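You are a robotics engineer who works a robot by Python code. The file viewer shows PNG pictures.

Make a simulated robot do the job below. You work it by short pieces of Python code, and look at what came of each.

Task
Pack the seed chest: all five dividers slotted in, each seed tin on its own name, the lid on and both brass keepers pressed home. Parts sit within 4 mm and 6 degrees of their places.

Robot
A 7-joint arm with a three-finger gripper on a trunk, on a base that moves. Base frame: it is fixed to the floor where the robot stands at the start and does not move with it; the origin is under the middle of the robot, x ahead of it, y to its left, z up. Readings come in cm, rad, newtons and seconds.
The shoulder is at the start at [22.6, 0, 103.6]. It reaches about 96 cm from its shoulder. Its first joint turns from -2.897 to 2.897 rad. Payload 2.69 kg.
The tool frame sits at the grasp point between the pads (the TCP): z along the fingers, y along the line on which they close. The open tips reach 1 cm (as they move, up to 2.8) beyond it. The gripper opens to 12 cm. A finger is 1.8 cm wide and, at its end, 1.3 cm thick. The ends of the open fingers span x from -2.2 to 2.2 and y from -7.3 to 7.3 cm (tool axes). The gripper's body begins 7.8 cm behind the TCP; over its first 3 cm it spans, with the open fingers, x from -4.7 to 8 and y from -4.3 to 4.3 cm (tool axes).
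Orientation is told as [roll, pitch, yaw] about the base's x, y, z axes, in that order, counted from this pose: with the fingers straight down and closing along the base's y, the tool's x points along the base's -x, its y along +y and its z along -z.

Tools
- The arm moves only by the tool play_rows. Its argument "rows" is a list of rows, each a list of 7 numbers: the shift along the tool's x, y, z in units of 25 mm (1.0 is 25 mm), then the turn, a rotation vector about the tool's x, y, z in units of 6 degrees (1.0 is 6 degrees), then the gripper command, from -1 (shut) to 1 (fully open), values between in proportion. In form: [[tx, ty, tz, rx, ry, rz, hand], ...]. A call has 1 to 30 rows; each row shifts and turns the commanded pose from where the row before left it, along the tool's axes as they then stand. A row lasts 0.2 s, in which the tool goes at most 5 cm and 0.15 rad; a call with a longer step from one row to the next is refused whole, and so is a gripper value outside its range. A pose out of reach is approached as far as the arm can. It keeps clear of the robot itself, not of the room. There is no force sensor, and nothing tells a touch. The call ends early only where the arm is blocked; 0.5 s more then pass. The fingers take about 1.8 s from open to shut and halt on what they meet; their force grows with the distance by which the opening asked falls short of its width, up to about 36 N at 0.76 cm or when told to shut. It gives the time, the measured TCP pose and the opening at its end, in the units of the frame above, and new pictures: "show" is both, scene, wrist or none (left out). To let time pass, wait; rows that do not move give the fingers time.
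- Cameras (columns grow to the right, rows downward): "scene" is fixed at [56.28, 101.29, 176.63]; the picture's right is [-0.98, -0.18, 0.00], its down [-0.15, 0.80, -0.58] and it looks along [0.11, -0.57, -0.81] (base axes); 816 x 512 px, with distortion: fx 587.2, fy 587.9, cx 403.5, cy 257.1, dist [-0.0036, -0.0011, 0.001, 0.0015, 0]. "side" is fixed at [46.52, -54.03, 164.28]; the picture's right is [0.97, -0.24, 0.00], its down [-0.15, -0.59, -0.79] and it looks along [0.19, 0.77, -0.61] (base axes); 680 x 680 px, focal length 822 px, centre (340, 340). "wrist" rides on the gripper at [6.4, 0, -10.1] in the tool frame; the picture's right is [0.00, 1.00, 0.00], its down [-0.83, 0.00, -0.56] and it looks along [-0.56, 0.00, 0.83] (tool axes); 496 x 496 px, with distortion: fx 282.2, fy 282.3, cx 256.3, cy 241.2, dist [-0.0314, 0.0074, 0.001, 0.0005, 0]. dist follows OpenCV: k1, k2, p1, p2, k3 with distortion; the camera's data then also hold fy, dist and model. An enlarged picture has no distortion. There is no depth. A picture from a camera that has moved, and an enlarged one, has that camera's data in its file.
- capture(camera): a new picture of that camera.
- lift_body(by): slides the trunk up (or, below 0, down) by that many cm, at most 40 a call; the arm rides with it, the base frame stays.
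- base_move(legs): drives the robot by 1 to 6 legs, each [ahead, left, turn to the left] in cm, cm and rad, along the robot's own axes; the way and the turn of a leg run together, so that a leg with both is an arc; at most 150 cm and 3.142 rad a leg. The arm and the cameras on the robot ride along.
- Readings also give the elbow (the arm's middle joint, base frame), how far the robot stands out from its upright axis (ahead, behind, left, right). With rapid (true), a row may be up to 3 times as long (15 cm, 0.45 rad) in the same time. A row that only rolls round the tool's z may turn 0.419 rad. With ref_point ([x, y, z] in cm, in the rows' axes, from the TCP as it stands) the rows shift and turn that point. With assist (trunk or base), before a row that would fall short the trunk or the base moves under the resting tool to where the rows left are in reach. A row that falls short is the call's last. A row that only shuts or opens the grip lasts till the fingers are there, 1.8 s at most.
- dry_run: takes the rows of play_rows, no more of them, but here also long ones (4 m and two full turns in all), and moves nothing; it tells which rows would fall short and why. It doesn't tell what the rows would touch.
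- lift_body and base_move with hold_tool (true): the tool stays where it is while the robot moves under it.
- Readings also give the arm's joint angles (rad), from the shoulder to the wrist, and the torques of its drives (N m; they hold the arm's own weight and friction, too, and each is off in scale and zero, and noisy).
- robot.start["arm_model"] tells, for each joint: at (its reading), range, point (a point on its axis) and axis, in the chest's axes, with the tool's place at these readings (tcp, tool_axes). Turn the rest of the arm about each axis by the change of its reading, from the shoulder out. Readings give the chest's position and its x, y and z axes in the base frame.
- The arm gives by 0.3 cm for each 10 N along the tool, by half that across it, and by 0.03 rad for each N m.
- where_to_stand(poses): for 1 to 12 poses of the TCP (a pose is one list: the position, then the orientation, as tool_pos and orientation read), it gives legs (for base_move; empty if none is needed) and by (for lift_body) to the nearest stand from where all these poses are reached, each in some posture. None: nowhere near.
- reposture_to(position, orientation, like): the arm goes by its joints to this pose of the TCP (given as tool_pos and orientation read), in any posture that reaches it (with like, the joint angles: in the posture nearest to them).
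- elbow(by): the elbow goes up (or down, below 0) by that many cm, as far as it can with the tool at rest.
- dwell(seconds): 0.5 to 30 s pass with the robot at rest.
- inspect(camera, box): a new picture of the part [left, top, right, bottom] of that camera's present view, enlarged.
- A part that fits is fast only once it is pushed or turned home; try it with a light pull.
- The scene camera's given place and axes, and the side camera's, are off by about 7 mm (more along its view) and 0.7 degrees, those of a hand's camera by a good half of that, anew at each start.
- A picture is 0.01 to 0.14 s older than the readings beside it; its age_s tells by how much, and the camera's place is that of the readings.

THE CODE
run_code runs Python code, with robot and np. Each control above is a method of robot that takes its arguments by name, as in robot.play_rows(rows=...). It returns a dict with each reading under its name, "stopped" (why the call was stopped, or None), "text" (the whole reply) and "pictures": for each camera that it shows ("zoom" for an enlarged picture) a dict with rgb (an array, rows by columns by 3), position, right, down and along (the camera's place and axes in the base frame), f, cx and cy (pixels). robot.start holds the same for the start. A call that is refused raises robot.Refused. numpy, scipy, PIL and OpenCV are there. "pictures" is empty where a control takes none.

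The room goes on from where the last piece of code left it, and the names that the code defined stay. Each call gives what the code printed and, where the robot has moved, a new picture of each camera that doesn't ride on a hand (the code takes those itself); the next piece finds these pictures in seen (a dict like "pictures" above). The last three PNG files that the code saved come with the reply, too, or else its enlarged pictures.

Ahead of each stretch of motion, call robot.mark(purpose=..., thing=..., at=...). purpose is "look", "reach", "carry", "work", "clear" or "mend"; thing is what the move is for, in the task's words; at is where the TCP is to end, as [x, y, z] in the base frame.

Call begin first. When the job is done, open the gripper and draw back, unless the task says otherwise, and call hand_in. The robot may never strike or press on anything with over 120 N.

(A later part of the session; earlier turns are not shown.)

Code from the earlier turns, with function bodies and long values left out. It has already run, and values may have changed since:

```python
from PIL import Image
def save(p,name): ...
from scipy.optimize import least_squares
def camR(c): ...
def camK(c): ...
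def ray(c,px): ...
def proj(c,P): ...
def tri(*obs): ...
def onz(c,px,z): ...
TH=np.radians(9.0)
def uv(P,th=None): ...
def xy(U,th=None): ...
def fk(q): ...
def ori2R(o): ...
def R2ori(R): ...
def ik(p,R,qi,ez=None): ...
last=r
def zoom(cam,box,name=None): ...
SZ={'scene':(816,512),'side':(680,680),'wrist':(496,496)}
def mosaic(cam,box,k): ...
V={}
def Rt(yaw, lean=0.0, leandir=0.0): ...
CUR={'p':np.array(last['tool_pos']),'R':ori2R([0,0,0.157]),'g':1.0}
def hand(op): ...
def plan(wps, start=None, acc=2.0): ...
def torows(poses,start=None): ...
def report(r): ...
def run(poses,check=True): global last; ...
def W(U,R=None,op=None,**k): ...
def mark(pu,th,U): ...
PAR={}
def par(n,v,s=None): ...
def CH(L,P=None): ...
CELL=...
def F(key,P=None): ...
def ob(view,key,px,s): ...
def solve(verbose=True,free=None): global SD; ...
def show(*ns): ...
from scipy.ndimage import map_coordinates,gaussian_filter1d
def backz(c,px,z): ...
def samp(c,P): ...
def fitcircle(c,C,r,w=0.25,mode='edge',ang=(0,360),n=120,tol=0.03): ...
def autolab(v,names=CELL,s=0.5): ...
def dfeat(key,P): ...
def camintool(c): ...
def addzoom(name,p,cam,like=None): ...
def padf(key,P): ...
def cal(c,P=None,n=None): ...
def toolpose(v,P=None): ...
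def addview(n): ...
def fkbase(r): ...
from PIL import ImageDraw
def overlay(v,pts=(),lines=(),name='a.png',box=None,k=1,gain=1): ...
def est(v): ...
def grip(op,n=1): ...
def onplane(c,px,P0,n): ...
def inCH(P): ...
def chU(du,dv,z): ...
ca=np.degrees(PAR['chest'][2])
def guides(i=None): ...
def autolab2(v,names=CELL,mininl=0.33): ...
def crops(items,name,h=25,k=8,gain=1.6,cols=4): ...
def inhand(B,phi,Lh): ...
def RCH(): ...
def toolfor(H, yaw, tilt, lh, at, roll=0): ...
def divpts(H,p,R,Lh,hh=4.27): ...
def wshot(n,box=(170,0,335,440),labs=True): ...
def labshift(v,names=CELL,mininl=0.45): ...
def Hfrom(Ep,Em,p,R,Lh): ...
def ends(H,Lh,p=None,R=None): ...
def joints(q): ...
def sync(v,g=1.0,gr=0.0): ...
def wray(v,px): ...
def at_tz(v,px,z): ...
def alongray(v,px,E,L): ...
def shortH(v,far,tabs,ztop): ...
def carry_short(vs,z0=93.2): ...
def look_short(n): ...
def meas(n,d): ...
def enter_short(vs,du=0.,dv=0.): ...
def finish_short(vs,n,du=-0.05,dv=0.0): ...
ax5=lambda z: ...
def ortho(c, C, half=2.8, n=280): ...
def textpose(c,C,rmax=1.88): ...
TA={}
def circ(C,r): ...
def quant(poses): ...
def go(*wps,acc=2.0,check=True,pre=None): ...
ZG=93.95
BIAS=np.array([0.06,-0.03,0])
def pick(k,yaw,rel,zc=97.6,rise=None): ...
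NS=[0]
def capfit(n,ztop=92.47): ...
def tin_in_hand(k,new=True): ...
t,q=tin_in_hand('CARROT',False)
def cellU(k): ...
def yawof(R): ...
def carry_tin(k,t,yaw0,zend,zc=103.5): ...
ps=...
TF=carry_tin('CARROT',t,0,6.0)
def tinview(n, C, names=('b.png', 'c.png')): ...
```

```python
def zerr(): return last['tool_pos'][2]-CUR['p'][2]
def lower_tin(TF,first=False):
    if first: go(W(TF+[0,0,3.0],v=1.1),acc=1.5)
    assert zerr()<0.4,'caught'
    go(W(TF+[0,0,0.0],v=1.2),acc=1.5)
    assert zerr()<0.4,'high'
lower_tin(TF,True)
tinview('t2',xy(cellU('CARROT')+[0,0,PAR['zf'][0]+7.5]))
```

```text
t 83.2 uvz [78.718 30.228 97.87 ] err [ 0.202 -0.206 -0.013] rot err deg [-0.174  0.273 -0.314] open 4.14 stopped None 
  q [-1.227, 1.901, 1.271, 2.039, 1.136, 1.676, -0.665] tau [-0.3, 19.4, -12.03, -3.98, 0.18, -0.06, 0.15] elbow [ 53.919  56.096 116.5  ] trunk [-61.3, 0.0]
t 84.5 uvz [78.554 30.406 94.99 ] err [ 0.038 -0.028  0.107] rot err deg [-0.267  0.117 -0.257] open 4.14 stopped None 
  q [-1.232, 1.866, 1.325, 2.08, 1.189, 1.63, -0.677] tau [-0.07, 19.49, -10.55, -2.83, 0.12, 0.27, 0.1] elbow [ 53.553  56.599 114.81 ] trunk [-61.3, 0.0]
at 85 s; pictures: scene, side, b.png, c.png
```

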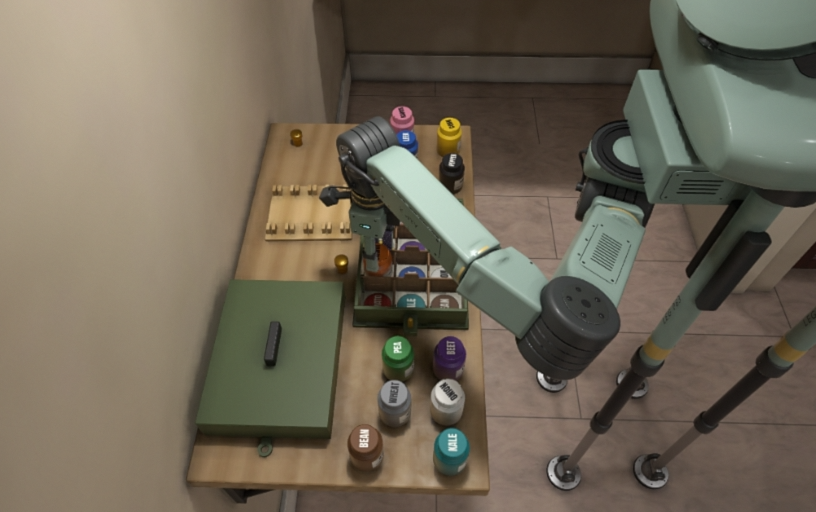

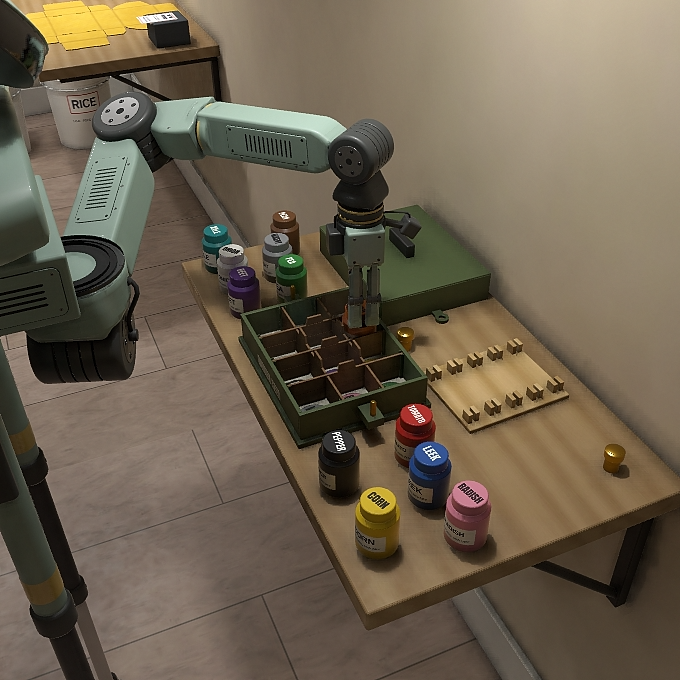

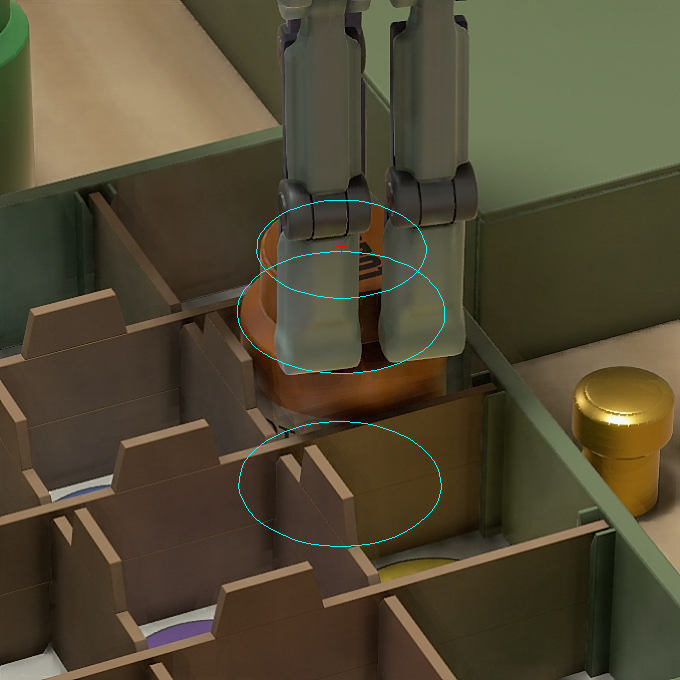

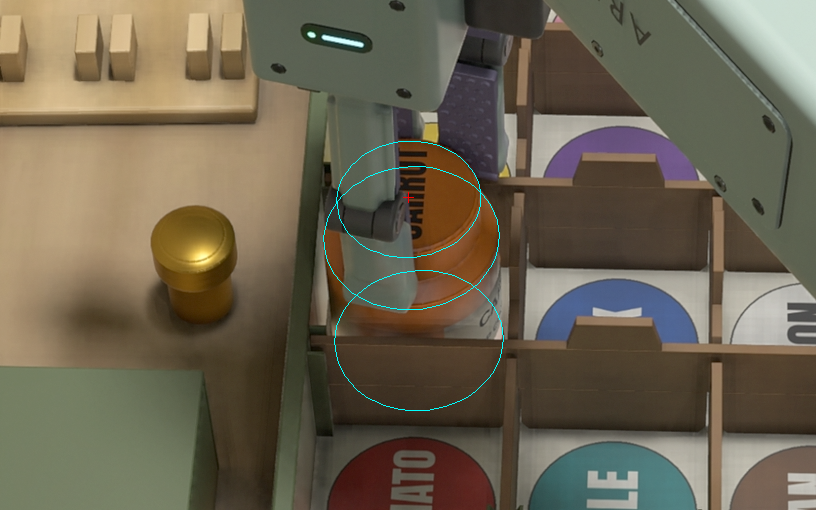

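```python
BIAS=np.array([0.09,-0.06,0])
def checktin(k,n):
    C=xy(cellU(k)+[0,0,PAR['zf'][0]+7.55]);o=[];an=[];ims=[]
    for cam,pre in(('side','d_'),('scene','s_')):
        q=proj(cal(dict(robot.start['pictures'][cam],cam=cam)),C)[0];W_,H_=SZ[cam]
        addzoom(pre+n,zoom(cam,[q[0]-W_/12,q[1]-H_/12,q[0]+W_/12,q[1]+H_/12]),cam);c=cal(pre+n)
        im=Image.fromarray(ortho(c,C));d=ImageDraw.Draw(im);d.ellipse([35,35,245,245],outline=(0,255,255));ims.append(np.array(im))
        try:
            P,ang,w,h=textpose(c,C);print('  placed',k,cam,'off name',(inCH(P)[:2]-6*np.array(CELL[k])),'ang',round(ang-ca,1),round(w,2),round(h,2))
        except Exception as e: print('  placed',k,cam,'not seen')
    save(np.hstack(ims),'b.png')
y0=90+TA['TOMATO'][1];t,q=pick('TOMATO',y0,4.8);checktin('CARROT','c1')
```

```text
t 85.1 uvz [78.651 30.38  94.73 ] err [ 0.135 -0.053 -0.153] rot err deg [-0.267  0.117 -0.257] open 4.75 stopped None 
  q [-1.232, 1.866, 1.326, 2.08, 1.19, 1.628, -0.677] tau [0.65, 19.99, -11.39, -3.29, 0.1, 0.02, 0.16] elbow [ 53.671  56.449 114.89 ] trunk [-61.3, 0.0]
t 88.6 uvz [75.945  6.773 93.98 ] err [ 0.043 -0.249  0.03 ] rot err deg [ 0.23  -0.344  0.121] open 5.77 stopped None 
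  q [-0.604, 1.824, 1.337, 2.053, 1.243, 1.656, 0.077] tau [0.43, 20.84, -11.68, -2.65, 0.05, 0.01, 0.03] elbow [ 69.611  42.089 113.34 ] trunk [-61.3, 0.0]
t 89.8 uvz [75.974  6.768 94.   ] err [ 0.073 -0.254  0.05 ] rot err deg [0.229 0.058 0.294] open 4.14 stopped None 
  q [-0.604, 1.822, 1.339, 2.047, 1.239, 1.658, 0.079] tau [0.37, 21.24, -11.54, -2.69, -0.04, -0.05, 0.04] elbow [ 69.611  42.089 113.34 ] trunk [-61.3, 0.0]
TOMATO cap in tool [-0.108  0.033  1.576] inliers 0.66 | table pos vs tool [-0.164 -0.05   1.555]
  placed CARROT side off name [ 0.146 -0.026] ang -0.2 3.27 1.02
  placed CARROT scene off name [ 0.864 -0.235] ang -0.2 3.49 2.44
at 90 s; pictures: scene, side, a.png, b.png
```

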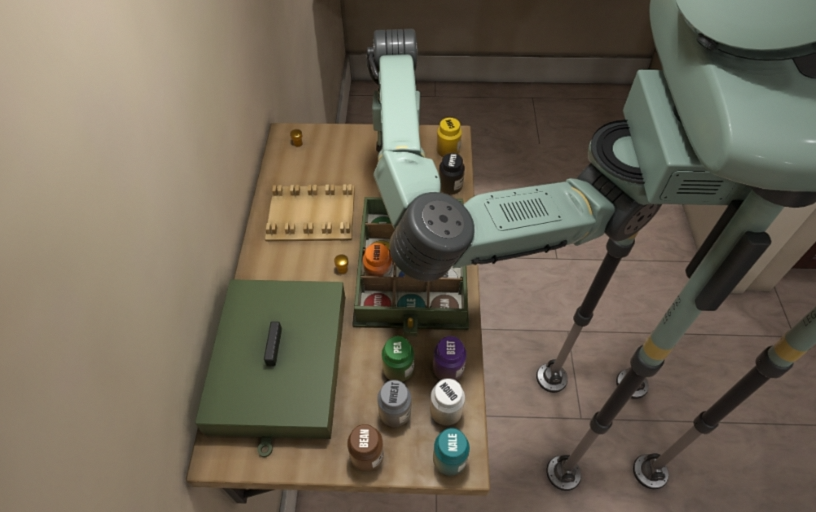

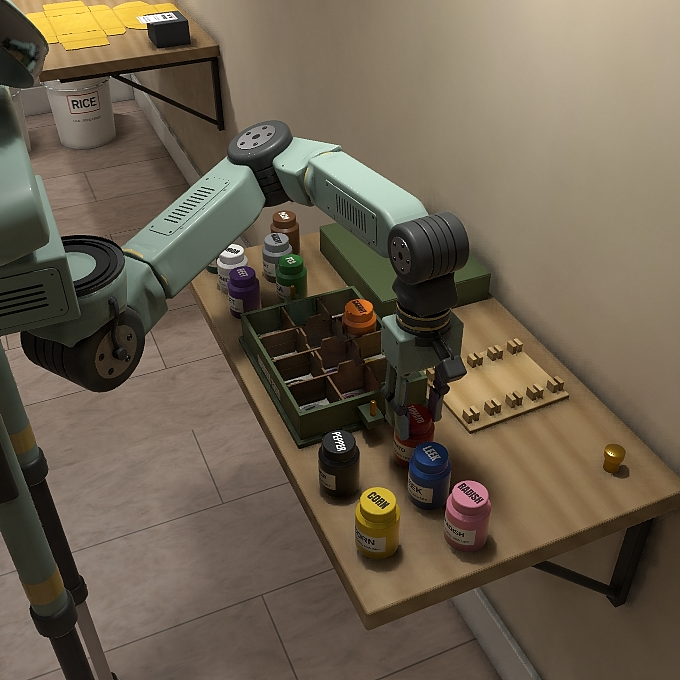

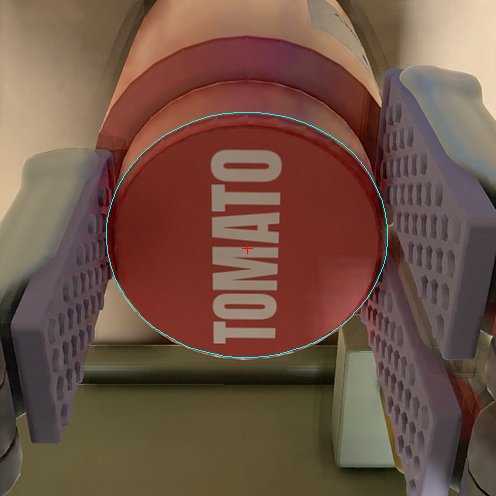

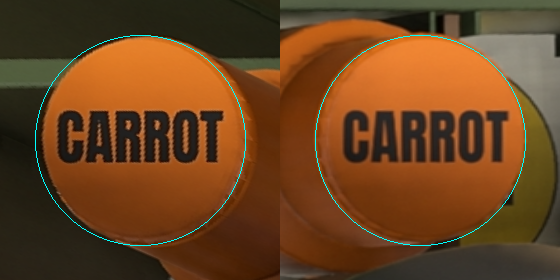

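```python
def place(k,t,y0):
    assert abs(t[0])<0.35 and 3.9<last['opening']<4.35
    TF=carry_tin(k,np.array([t[0],-0.01,t[2]]),y0,3.0);lower_tin(TF)
    tinview('tp',xy(cellU(k)+[0,0,PAR['zf'][0]+7.5]),names=('c.png','d.png'));import os;os.remove('d.png')
place('TOMATO',np.array([-0.13,0,1.55]),y0)
```

```text
rows 17
t 93.6 uvz [78.543 36.472 97.83 ] err [ 0.173  0.047 -0.1  ] rot err deg [-0.115  0.114 -0.049] open 4.14 stopped None 
  q [-1.337, 1.841, 1.25, 2.005, 1.183, 1.735, 0.824] tau [0.32, 20.86, -11.67, -3.21, 0.09, -0.04, 0.13] elbow [ 50.446  58.205 114.25 ] trunk [-61.3, 0.0]
t 94.9 uvz [78.417 36.512 95.13 ] err [0.047 0.087 0.2  ] rot err deg [-0.057 -0.115 -0.049] open 4.14 stopped None 
  q [-1.344, 1.808, 1.297, 2.046, 1.232, 1.696, 0.812] tau [0.11, 21.05, -11.05, -2.65, 0.06, -0.12, 0.12] elbow [ 50.405  58.586 112.84 ] trunk [-61.3, 0.0]
at 95 s; pictures: scene, side, c.png
```

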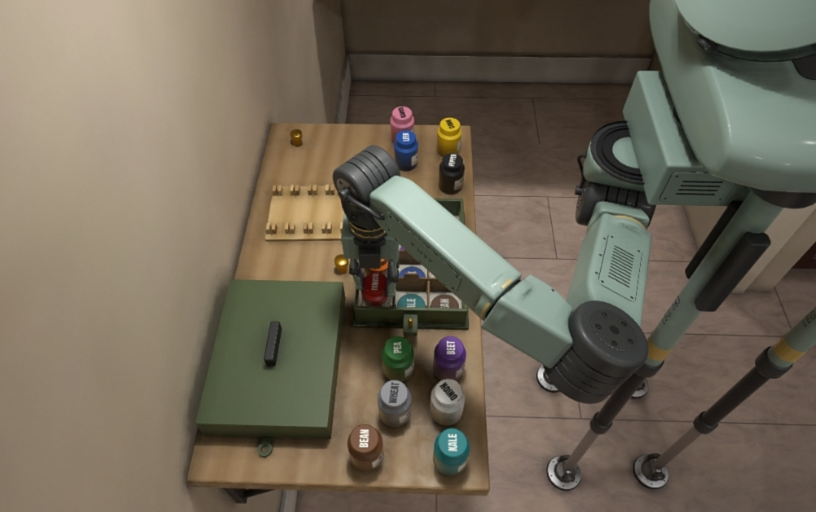

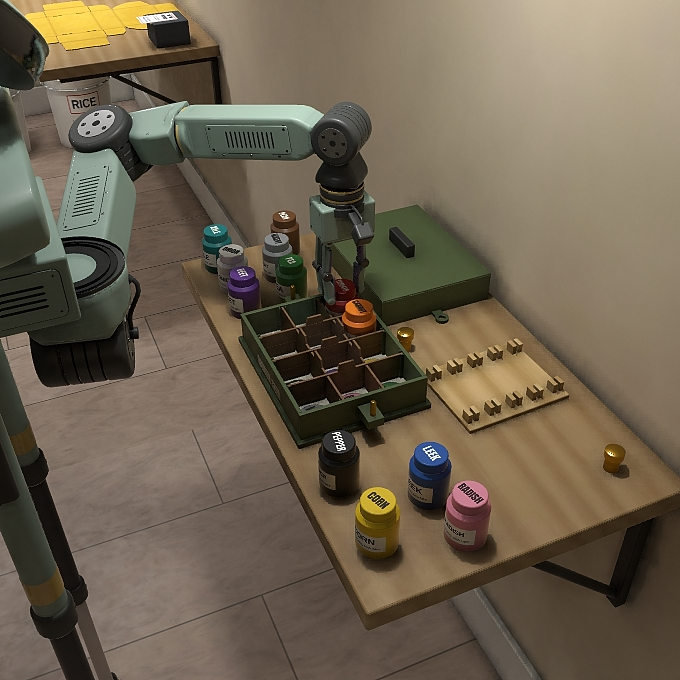

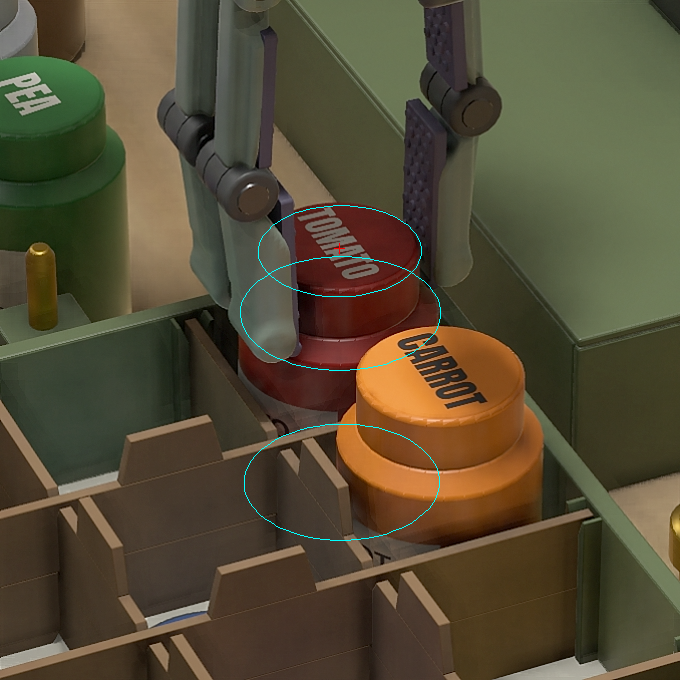

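```python
def lower_tin(TF,first=False):
    assert zerr()<0.4,'caught'
    go(W(TF+[0,0,-0.1],v=1.2),acc=1.5)
    assert zerr()<0.45,'high'
def cycle(k,prev,rel=4.7):
    y0=90+TA[k][1];t,q=pick(k,y0,rel);checktin(prev,'c')
    p,R=toolpose('wt%d'%NS[0]);t2=R.T@(xy(TA[k][0])-p)
    assert abs(t[0]-t2[0])<0.2,'cap fit and table fix disagree'
    place(k,np.array([0.75*t[0]+0.25*t2[0],0,t[2]]),y0)
cycle('PEA','TOMATO')
```

```text
t 95.4 uvz [78.474 36.362 94.89 ] err [ 0.105 -0.064 -0.04 ] rot err deg [-0.057 -0.172 -0.049] open 4.63 stopped None 
  q [-1.344, 1.808, 1.299, 2.047, 1.236, 1.695, 0.81] tau [0.82, 20.31, -11.78, -3.18, -0.06, 0.15, 0.13] elbow [ 50.17  58.38 112.98] trunk [-61.3, 0.0]
t 97.5 uvz [74.461 48.033 93.92 ] err [ 0.291 -0.186 -0.03 ] rot err deg [ 0.221  0.129 -0.226] open 5.76 stopped None 
  q [-1.621, 1.787, 1.328, 2.025, 1.271, 1.691, 1.059] tau [0.3, 21.44, -12.1, -2.63, 0.13, -0.03, 0.06] elbow [ 40.886  60.742 112.18 ] trunk [-61.3, 0.0]
t 98.9 uvz [74.327 48.085 93.93 ] err [ 0.157 -0.134 -0.02 ] rot err deg [ 0.221  0.129 -0.226] open 4.13 stopped None 
  q [-1.621, 1.787, 1.326, 2.025, 1.271, 1.691, 1.058] tau [-0.19, 21.02, -11.38, -2.75, 0.18, 0.04, 0.09] elbow [ 40.886  60.742 112.18 ] trunk [-61.3, 0.0]
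PEA cap in tool [ 0.007 -0.011  1.512] inliers 0.93 | table pos vs tool [-0.119  0.023  1.51 ]
  placed TOMATO side off name [0.053 0.121] ang -0.2 3.32 0.99
  placed TOMATO scene off name [0.445 0.046] ang -30.8 3.62 3.39
rows 17
t 102.7 uvz [78.427 18.226 97.89 ] err [-0.01  -0.226 -0.002] rot err deg [ 0.     0.    -0.049] open 4.13 stopped None 
  q [-0.925, 1.906, 1.271, 2.039, 1.136, 1.67, 0.382] tau [-0.04, 19.45, -11.68, -3.56, 0.16, -0.11, 0.11] elbow [ 62.198  50.006 116.51 ] trunk [-61.3, 0.0]
t 104.0 uvz [78.454 18.333 95.05 ] err [ 0.017 -0.119  0.258] rot err deg [-0.229 -0.115 -0.164] open 4.13 stopped None 
  q [-0.929, 1.873, 1.325, 2.079, 1.189, 1.627, 0.37] tau [0.24, 18.12, -8.85, -2.85, 0.19, 0.37, 0.11] elbow [ 62.202  50.602 115.01 ] trunk [-61.3, 0.0]
at 104 s; pictures: scene, side, a.png, b.png, c.png
```

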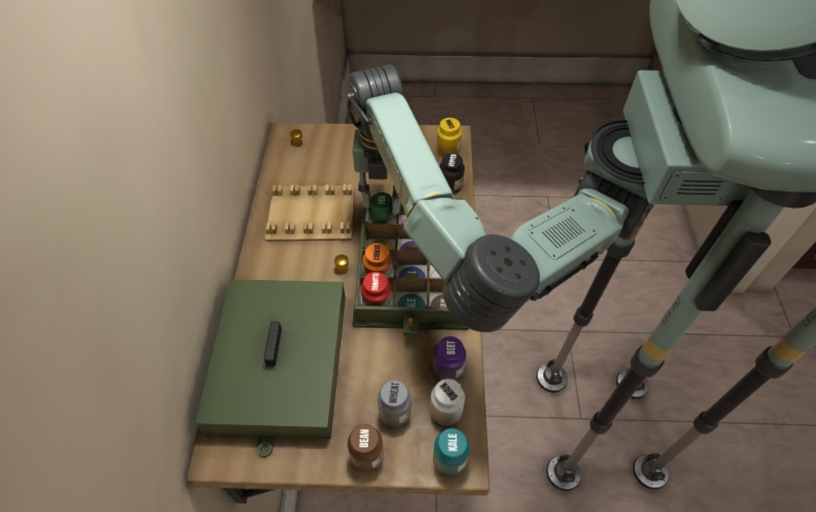

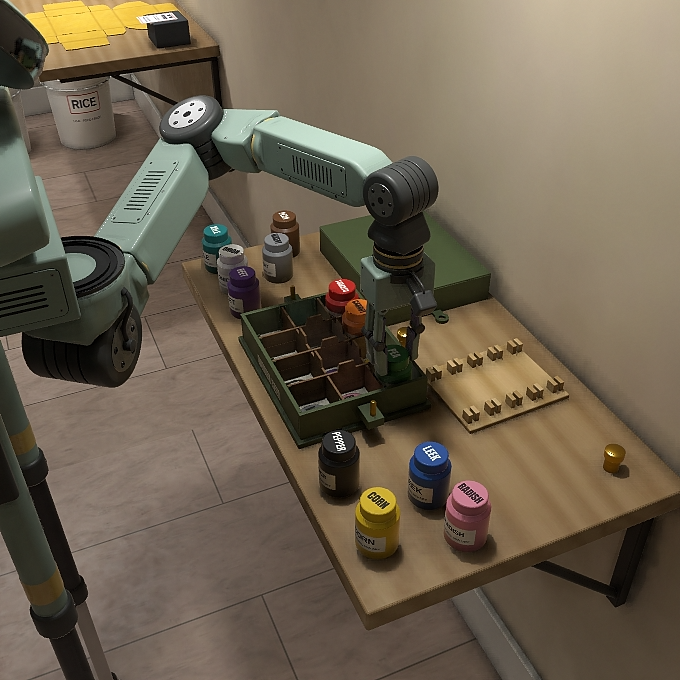

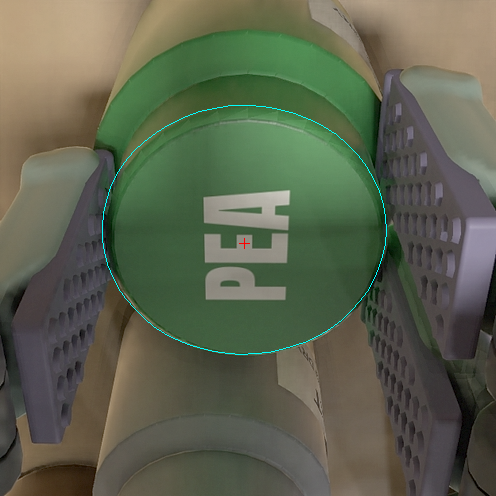

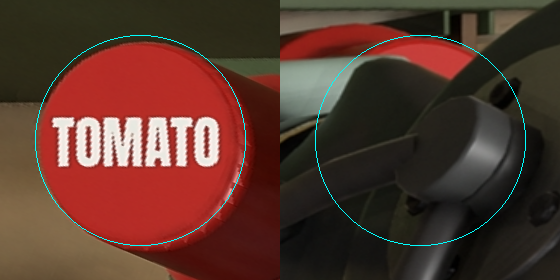

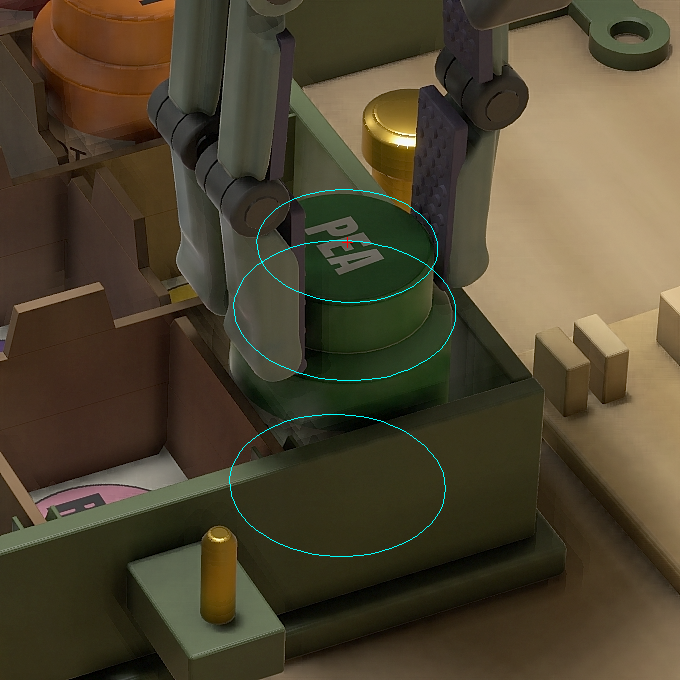

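```python
cycle('LEEK','PEA')
```

```text
t 104.6 uvz [78.379 18.375 94.84 ] err [-0.057 -0.077  0.048] rot err deg [-0.115 -0.    -0.164] open 4.73 stopped None 
  q [-0.93, 1.869, 1.326, 2.08, 1.19, 1.627, 0.37] tau [-0.05, 19.73, -11.45, -3.19, 0.11, -0.04, 0.14] elbow [ 62.502  50.838 114.95 ] trunk [-61.3, 0.0]
t 107.1 uvz [74.581  0.145 93.84 ] err [ 0.223  0.049 -0.11 ] rot err deg [-0.066  0.11  -0.209] open 5.75 stopped None 
  q [-0.421, 1.861, 1.391, 1.977, 1.232, 1.613, -0.103] tau [-0.23, 20.74, -11.68, -2.55, 0.15, -0.18, 0.15] elbow [ 71.943  36.1   114.52 ] trunk [-61.3, 0.0]
t 108.2 uvz [74.591  0.143 93.84 ] err [ 0.232  0.048 -0.11 ] rot err deg [-0.076  0.224 -0.267] open 4.11 stopped None 
  q [-0.421, 1.861, 1.391, 1.977, 1.232, 1.613, -0.101] tau [0.19, 21.36, -11.98, -2.75, 0.13, -0.07, 0.12] elbow [ 71.943  36.1   114.52 ] trunk [-61.3, 0.0]
LEEK cap in tool [0.112 0.035 1.352] inliers 1.0 | table pos vs tool [0.046 0.117 1.343]
  placed PEA side off name [ 0.661 -0.615] ang 0.2 2.84 2.59
  placed PEA scene off name [-0.039 -0.179] ang 62.4 3.9 3.6
rows 17
t 112.1 uvz [72.398 30.601 97.46 ] err [ 0.047  0.033 -0.272] rot err deg [0.228 0.173 0.237] open 4.11 stopped None 
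  q [-1.339, 1.827, 1.157, 2.229, 1.108, 1.728, 0.583] tau [0.02, 17.63, -11.07, -3.7, 0.13, -0.1, 0.18] elbow [ 50.075  58.031 114.13 ] trunk [-61.3, 0.0]
t 113.5 uvz [72.596 30.57  94.79 ] err [0.244 0.001 0.158] rot err deg [-0.058  0.172 -0.164] open 4.11 stopped None 
  q [-1.339, 1.792, 1.22, 2.265, 1.173, 1.689, 0.579] tau [0.35, 16.76, -8.88, -2.4, 0.24, 0.04, 0.19] elbow [ 50.666  58.251 112.89 ] trunk [-61.3, 0.0]
at 113 s; pictures: scene, side, a.png, b.png, c.png
```

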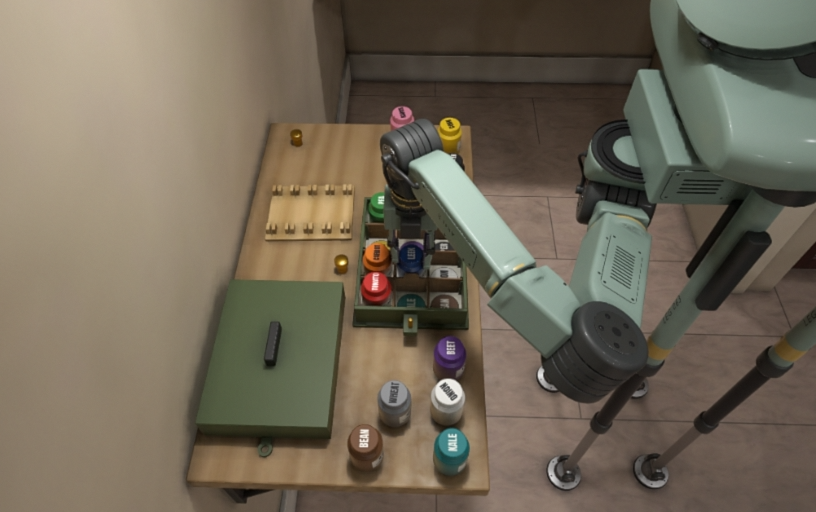

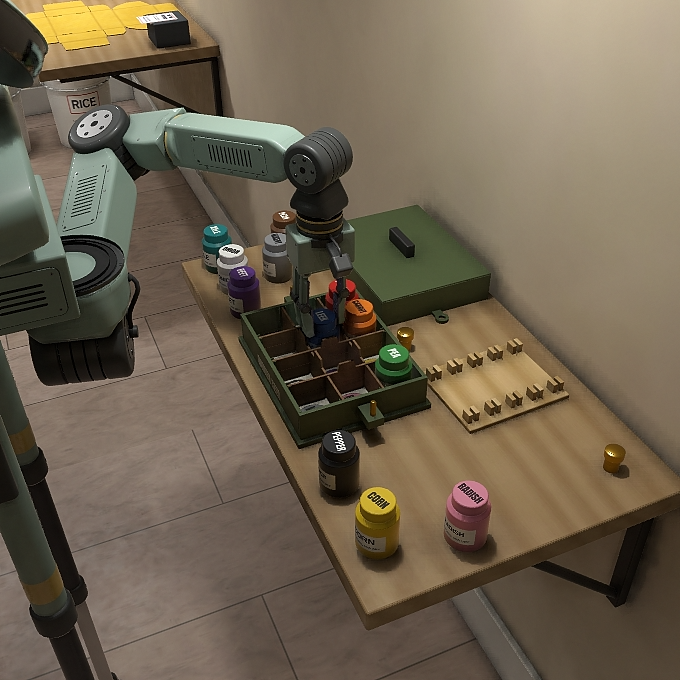

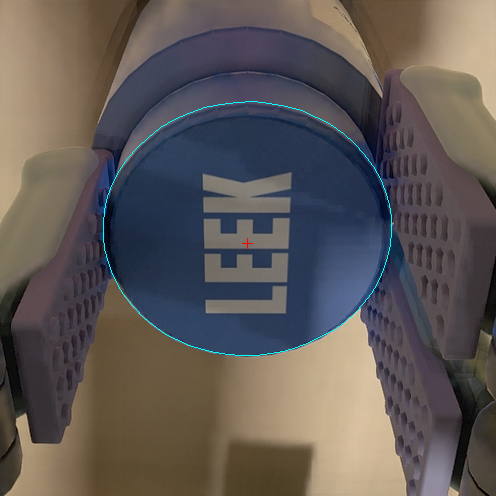

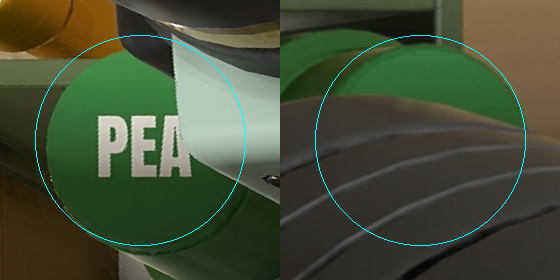

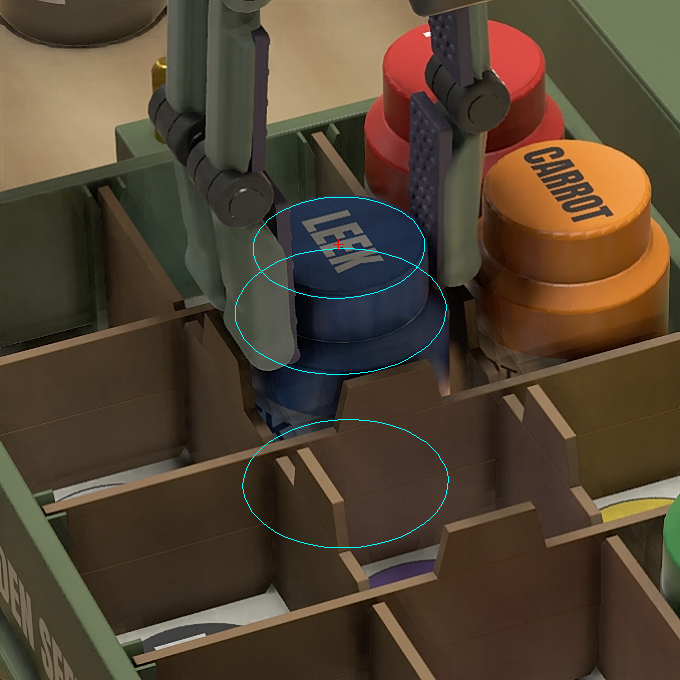

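```python
cycle('BEET','LEEK',rel=4.6)
```

```text
t 114.0 uvz [72.529 30.53  94.51 ] err [ 0.177 -0.039 -0.122] rot err deg [ 0.057  0.172 -0.164] open 4.56 stopped None 
  q [-1.339, 1.791, 1.223, 2.267, 1.176, 1.688, 0.579] tau [-0.25, 17.82, -11.04, -3.35, 0.07, -0.05, 0.14] elbow [ 50.573  58.236 112.51 ] trunk [-61.3, 0.0]
t 116.5 uvz [65.96  47.739 93.84 ] err [ 0.186 -0.225 -0.11 ] rot err deg [-0.172 -0.229 -0.364] open 5.77 stopped None 
  q [-1.866, 1.77, 1.251, 2.244, 1.211, 1.682, 1.14] tau [0.47, 18.64, -10.76, -3.04, 0.11, 0.09, 0.15] elbow [ 32.205  59.758 112.11 ] trunk [-61.3, 0.0]
t 117.6 uvz [65.962 47.749 93.84 ] err [ 0.188 -0.215 -0.11 ] rot err deg [-0.172 -0.115 -0.365] open 4.13 stopped None 
  q [-1.866, 1.772, 1.253, 2.244, 1.211, 1.684, 1.14] tau [0.18, 18.53, -10.78, -3.09, 0.08, -0.01, 0.13] elbow [ 32.205  59.758 112.11 ] trunk [-61.3, 0.0]
BEET cap in tool [0.015 0.029 1.417] inliers 0.93 | table pos vs tool [-0.164  0.137  1.421]
  placed LEEK side off name [0.163 0.037] ang 0.1 2.35 1.23
  placed LEEK scene off name [ 0.15  -0.064] ang -0.2 2.35 1.24
rows 16
t 121.1 uvz [72.493 24.552 97.79 ] err [ 0.119  0.108 -0.007] rot err deg [-0.057 -0.    -0.336] open 4.13 stopped None 
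  q [-1.201, 1.904, 1.18, 2.241, 1.07, 1.649, 0.443] tau [0.59, 17.9, -10.76, -4.17, 0.13, -0.05, 0.11] elbow [ 54.328  55.798 116.87 ] trunk [-61.3, 0.0]
t 122.4 uvz [72.333 24.435 94.86 ] err [-0.041 -0.008  0.163] rot err deg [-0.057 -0.229 -0.221] open 4.13 stopped None 
  q [-1.201, 1.874, 1.241, 2.283, 1.129, 1.609, 0.429] tau [0.07, 17.24, -9.49, -2.81, -0.06, -0.18, 0.11] elbow [ 54.664  55.877 115.54 ] trunk [-61.3, 0.0]
at 122 s; pictures: scene, side, a.png, b.png, c.png
```

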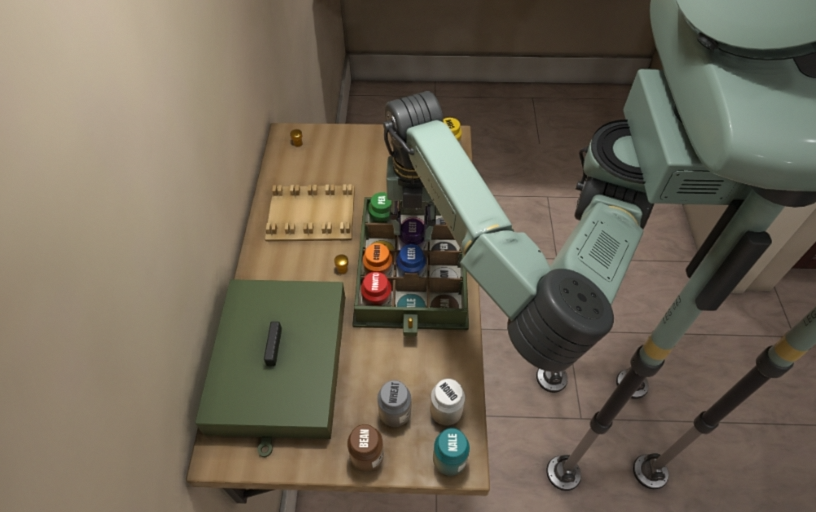

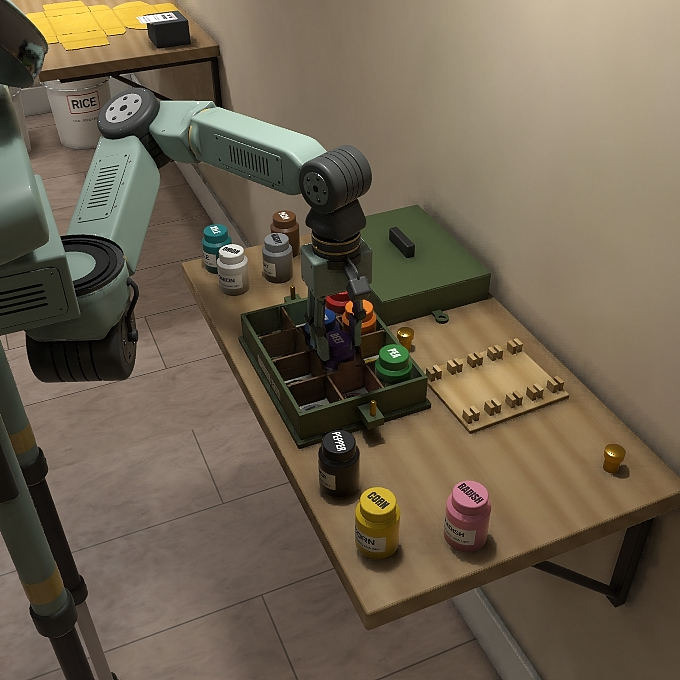

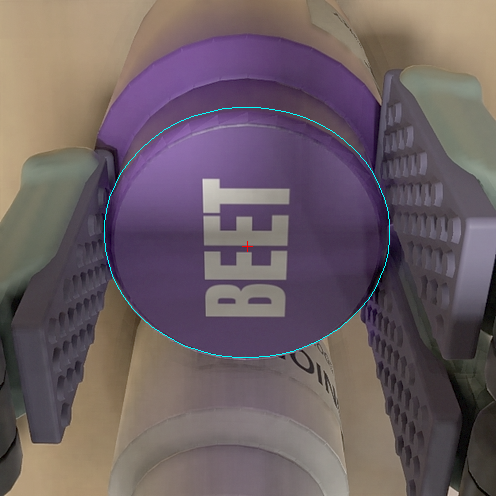

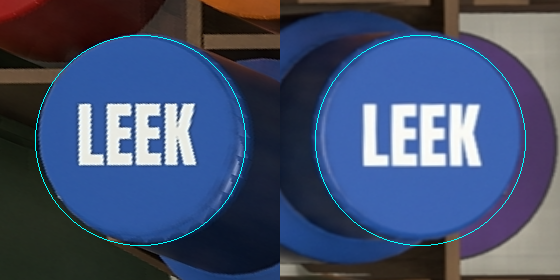

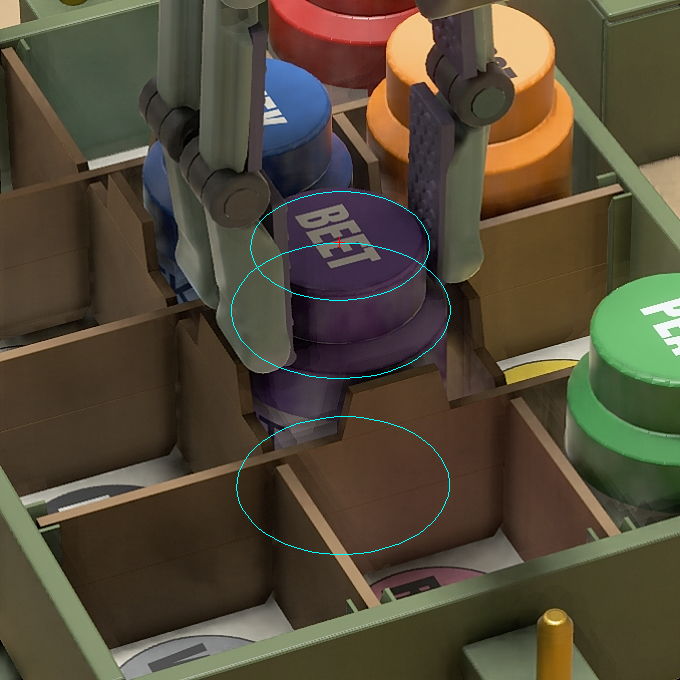

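```python
def cycle(k,prev,rel=4.6):
    y0=90+TA[k][1];t,q=pick(k,y0,rel);checktin(prev,'c')
    p,R=toolpose('wt%d'%NS[0]);t2=R.T@(xy(TA[k][0])-p)
    assert abs(t[0]-t2[0])<0.27,'cap fit and table fix disagree'
    w=0.9 if q>0.8 else 0.6
    place(k,np.array([w*t[0]+(1-w)*t2[0],0,t[2]]),y0)
cycle('PEPPER','BEET')
```

```text
t 122.9 uvz [72.424 24.37  94.86 ] err [ 0.05  -0.073  0.163] rot err deg [-0.057 -0.115 -0.221] open 4.6 stopped None 
  q [-1.201, 1.874, 1.243, 2.285, 1.131, 1.607, 0.429] tau [0.36, 17.1, -10.1, -3.85, 0.06, 0.09, 0.19] elbow [ 54.745  55.813 115.61 ] trunk [-61.3, 0.0]
t 125.4 uvz [64.989  6.382 93.95 ] err [ 0.118 -0.113  0.   ] rot err deg [ 0.047 -0.066 -0.079] open 5.77 stopped None 
  q [-0.632, 1.913, 1.253, 2.332, 1.112, 1.553, -0.009] tau [0.05, 15.92, -10.51, -3.76, 0.1, -0.08, 0.1] elbow [ 68.307  42.295 116.65 ] trunk [-61.3, 0.0]
t 126.8 uvz [64.99   6.392 93.97 ] err [ 0.12  -0.103  0.02 ] rot err deg [ 0.027 -0.179 -0.079] open 4.12 stopped None 
  q [-0.632, 1.913, 1.253, 2.332, 1.112, 1.553, -0.009] tau [0.23, 16.83, -9.68, -3.8, 0.17, 0.0, 0.14] elbow [ 68.307  42.295 116.65 ] trunk [-61.3, 0.0]
PEPPER cap in tool [-0.09   0.098  1.542] inliers 0.59 | table pos vs tool [-0.088  0.024  1.524]
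  placed BEET side off name [-0.195 -1.195] ang 78.0 3.89 1.56
  placed BEET scene off name [0.378 0.071] ang 18.2 3.96 2.28
rows 14
t 130.0 uvz [66.284 24.28  97.97 ] err [-0.01  -0.081  0.048] rot err deg [ 0.115 -0.172 -0.336] open 4.12 stopped None 
  q [-1.236, 1.794, 1.028, 2.405, 1.014, 1.747, 0.291] tau [-0.14, 16.14, -8.97, -4.31, 0.15, 0.07, 0.14] elbow [ 53.362  56.923 113.09 ] trunk [-61.3, 0.0]
t 131.2 uvz [66.292 24.39  94.91 ] err [-0.003  0.029  0.088] rot err deg [ 0.115 -0.057 -0.336] open 4.12 stopped None 
  q [-1.244, 1.759, 1.1, 2.454, 1.087, 1.712, 0.284] tau [0.01, 15.47, -7.26, -3.45, 0.48, -0.27, 0.14] elbow [ 53.479  57.411 111.73 ] trunk [-61.3, 0.0]
at 131 s; pictures: scene, side, a.png, b.png, c.png
```

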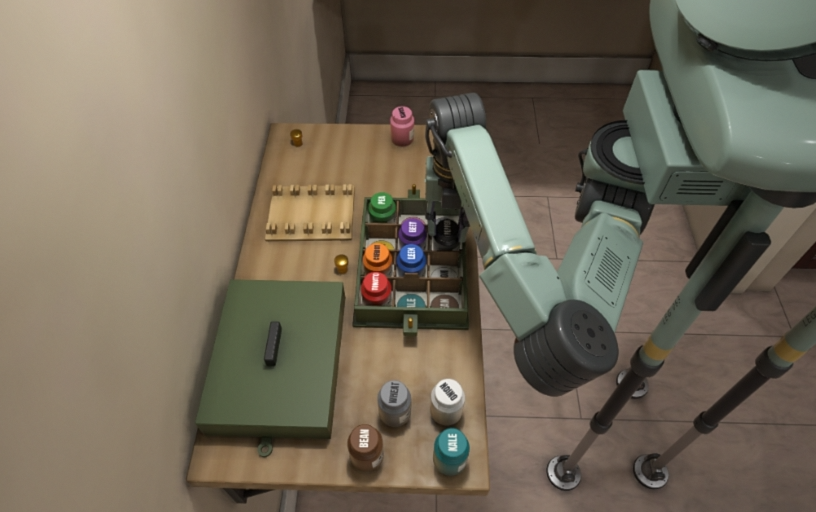

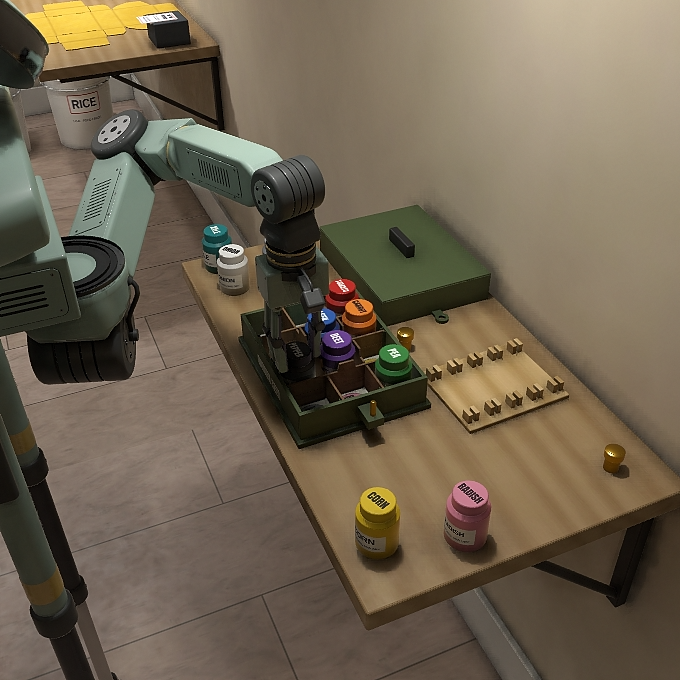

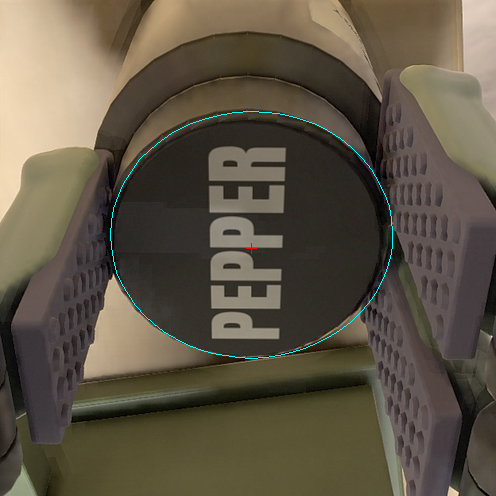

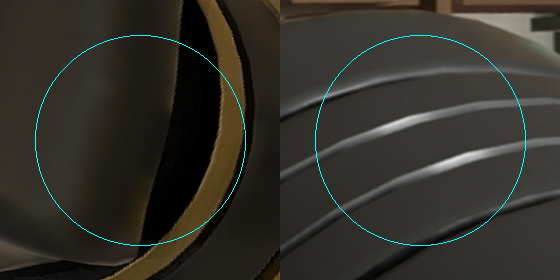

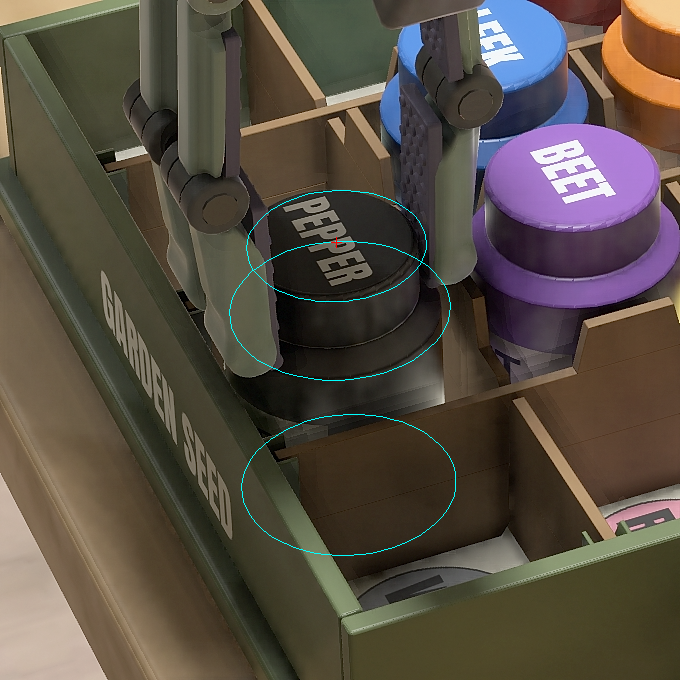

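```python
cycle('CORN','PEPPER')
```

```text
t 131.9 uvz [66.199 24.445 94.72 ] err [-0.096  0.084 -0.102] rot err deg [ 0.    -0.057 -0.336] open 4.55 stopped None 
  q [-1.246, 1.756, 1.105, 2.457, 1.093, 1.709, 0.284] tau [0.22, 15.77, -8.67, -3.65, 0.15, -0.09, 0.17] elbow [ 53.445  57.447 111.65 ] trunk [-61.3, 0.0]
t 134.8 uvz [65.11  -4.167 93.81 ] err [-0.116 -0.126 -0.14 ] rot err deg [-0.108 -0.039 -0.026] open 5.74 stopped None 
  q [-0.279, 1.906, 1.367, 2.112, 1.182, 1.564, -0.642] tau [0.04, 19.26, -11.79, -3.45, 0.13, -0.07, 0.12] elbow [ 72.702  31.302 116.25 ] trunk [-61.3, 0.0]
t 136.0 uvz [65.158 -4.053 93.83 ] err [-0.067 -0.012 -0.12 ] rot err deg [-0.108 -0.039 -0.026] open 4.11 stopped None 
  q [-0.281, 1.906, 1.367, 2.114, 1.182, 1.564, -0.642] tau [0.63, 19.5, -11.84, -3.43, 0.09, -0.05, 0.1] elbow [ 72.477  31.419 116.19 ] trunk [-61.3, 0.0]
CORN cap in tool [0.097 0.031 1.38 ] inliers 1.0 | table pos vs tool [ 0.099 -0.116  1.377]
  placed PEPPER side off name [-0.211  0.108] ang -0.6 3.26 1.07
  placed PEPPER scene off name [-0.255  0.025] ang -0.2 3.27 1.09
rows 17
t 139.8 uvz [78.392 24.529 97.75 ] err [-0.022 -0.064 -0.01 ] rot err deg [ 0.115 -0.057  0.065] open 4.11 stopped None 
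  q [-1.061, 1.808, 1.216, 2.065, 1.192, 1.759, 0.485] tau [0.09, 19.74, -11.34, -3.44, 0.16, -0.1, 0.16] elbow [ 58.627  53.791 113.2  ] trunk [-61.3, 0.0]
t 141.1 uvz [78.341 24.527 94.72 ] err [-0.073 -0.066  0.06 ] rot err deg [ 0.058 -0.057  0.065] open 4.11 stopped None 
  q [-1.066, 1.773, 1.271, 2.103, 1.244, 1.721, 0.475] tau [0.83, 18.85, -10.27, -2.52, -0.03, 0.0, 0.13] elbow [ 59.023  54.315 111.8  ] trunk [-61.3, 0.0]
at 141 s; pictures: scene, side, a.png, b.png, c.png
```

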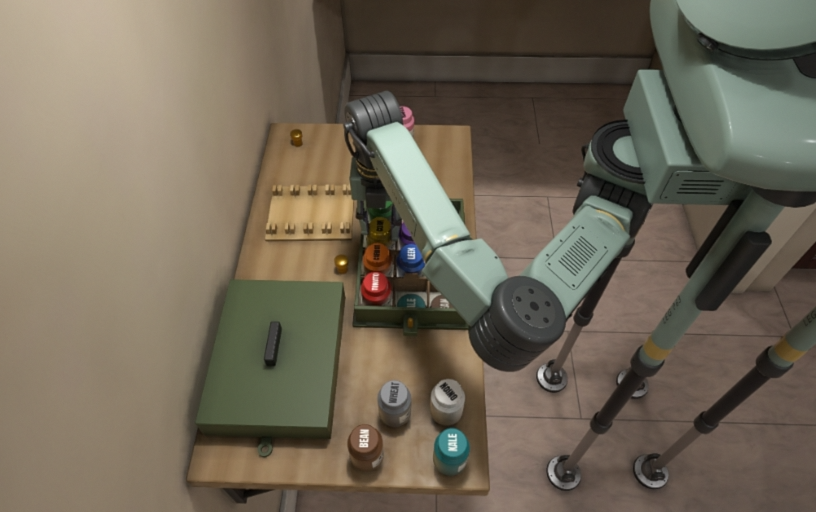

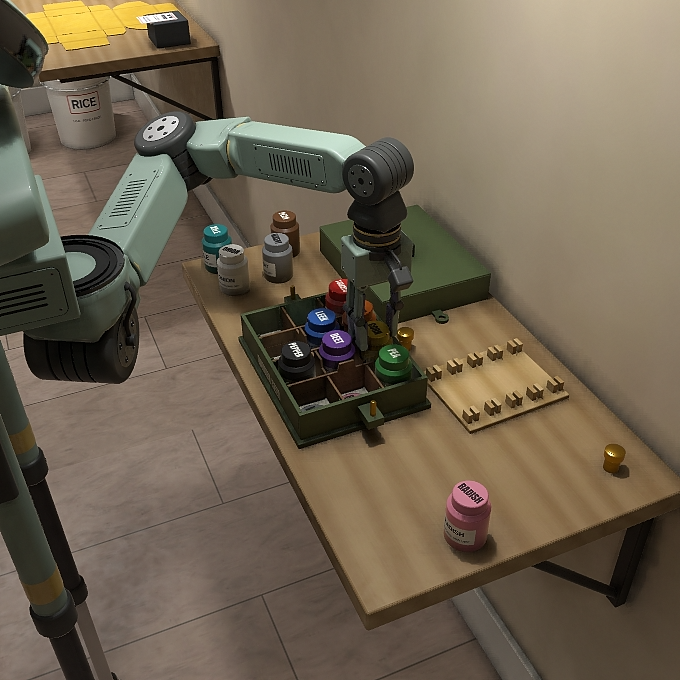

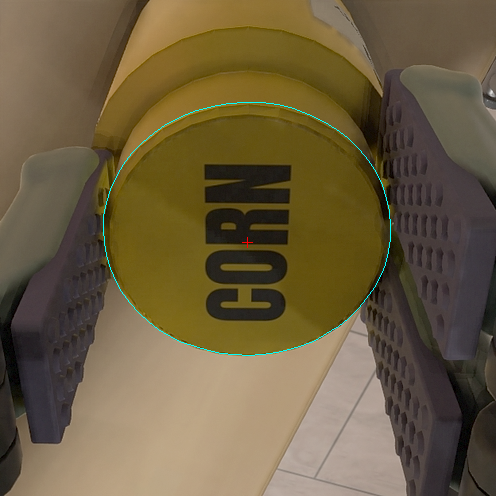

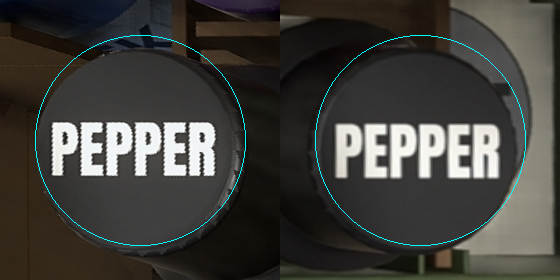

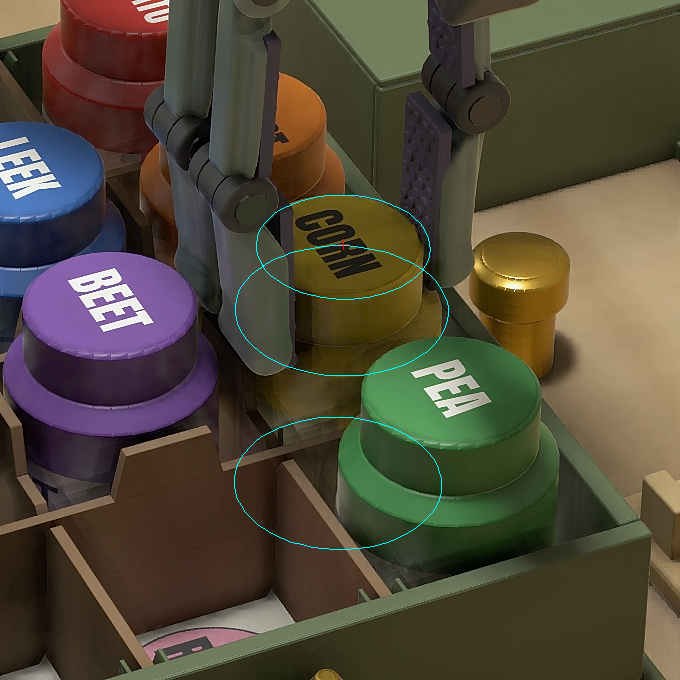

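```python
BIAS=np.array([0.01,-0.03,0])
def cellU(k):
    i,j=CELL[k];return chU(6*i+{1:0.07,0:0.03,-1:-0.01}[i],6*j+(0.03*np.sign(j) if abs(j)>1 else -0.02),0)
cycle('RADISH','CORN')
```

```text
t 141.8 uvz [78.42  24.575 94.69 ] err [ 0.006 -0.018  0.03 ] rot err deg [ 0.058 -0.057  0.065] open 4.55 stopped None 
  q [-1.066, 1.772, 1.272, 2.103, 1.246, 1.719, 0.475] tau [0.48, 20.15, -11.12, -2.56, 0.13, -0.02, 0.11] elbow [ 58.973  54.253 111.92 ] trunk [-61.3, 0.0]
t 145.0 uvz [75.373 -7.513 93.94 ] err [-0.109 -0.113 -0.01 ] rot err deg [ 0.042 -0.167 -0.291] open 5.73 stopped None 
  q [-0.199, 1.906, 1.478, 1.778, 1.225, 1.592, -0.276] tau [0.24, 22.87, -11.89, -3.06, 0.15, -0.12, 0.18] elbow [ 73.005  28.743 115.57 ] trunk [-61.3, 0.0]
t 146.1 uvz [75.373 -7.513 93.94 ] err [-0.109 -0.113 -0.01 ] rot err deg [ 0.042 -0.167 -0.291] open 4.11 stopped None 
  q [-0.199, 1.906, 1.478, 1.778, 1.225, 1.59, -0.276] tau [0.27, 23.76, -12.26, -3.72, 0.13, 0.02, 0.18] elbow [ 73.005  28.743 115.57 ] trunk [-61.3, 0.0]
RADISH cap in tool [0.046 0.032 1.475] inliers 0.95 | table pos vs tool [-0.04  -0.165  1.474]
  placed CORN side off name [-0.042  0.055] ang -0.2 2.59 1.19
  placed CORN scene off name [-0.055 -0.057] ang -0.2 2.56 1.16
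rows 16
t 149.7 uvz [72.32  18.474 97.89 ] err [-0.136  0.004  0.035] rot err deg [-0.229 -0.001 -0.164] open 4.11 stopped None 
  q [-0.986, 1.852, 1.161, 2.217, 1.096, 1.709, 0.246] tau [0.23, 17.79, -11.31, -3.65, 0.08, 0.0, 0.12] elbow [ 60.725  52.082 115.17 ] trunk [-61.3, 0.0]
t 151.2 uvz [72.405 18.37  95.02 ] err [-0.052 -0.101  0.265] rot err deg [-0.229 -0.115 -0.164] open 4.11 stopped None 
  q [-0.99, 1.819, 1.223, 2.26, 1.159, 1.667, 0.236] tau [0.89, 18.03, -9.24, -2.6, 0.19, -0.22, 0.09] elbow [ 60.855  52.324 113.54 ] trunk [-61.3, 0.0]
at 151 s; pictures: scene, side, a.png, b.png, c.png
```

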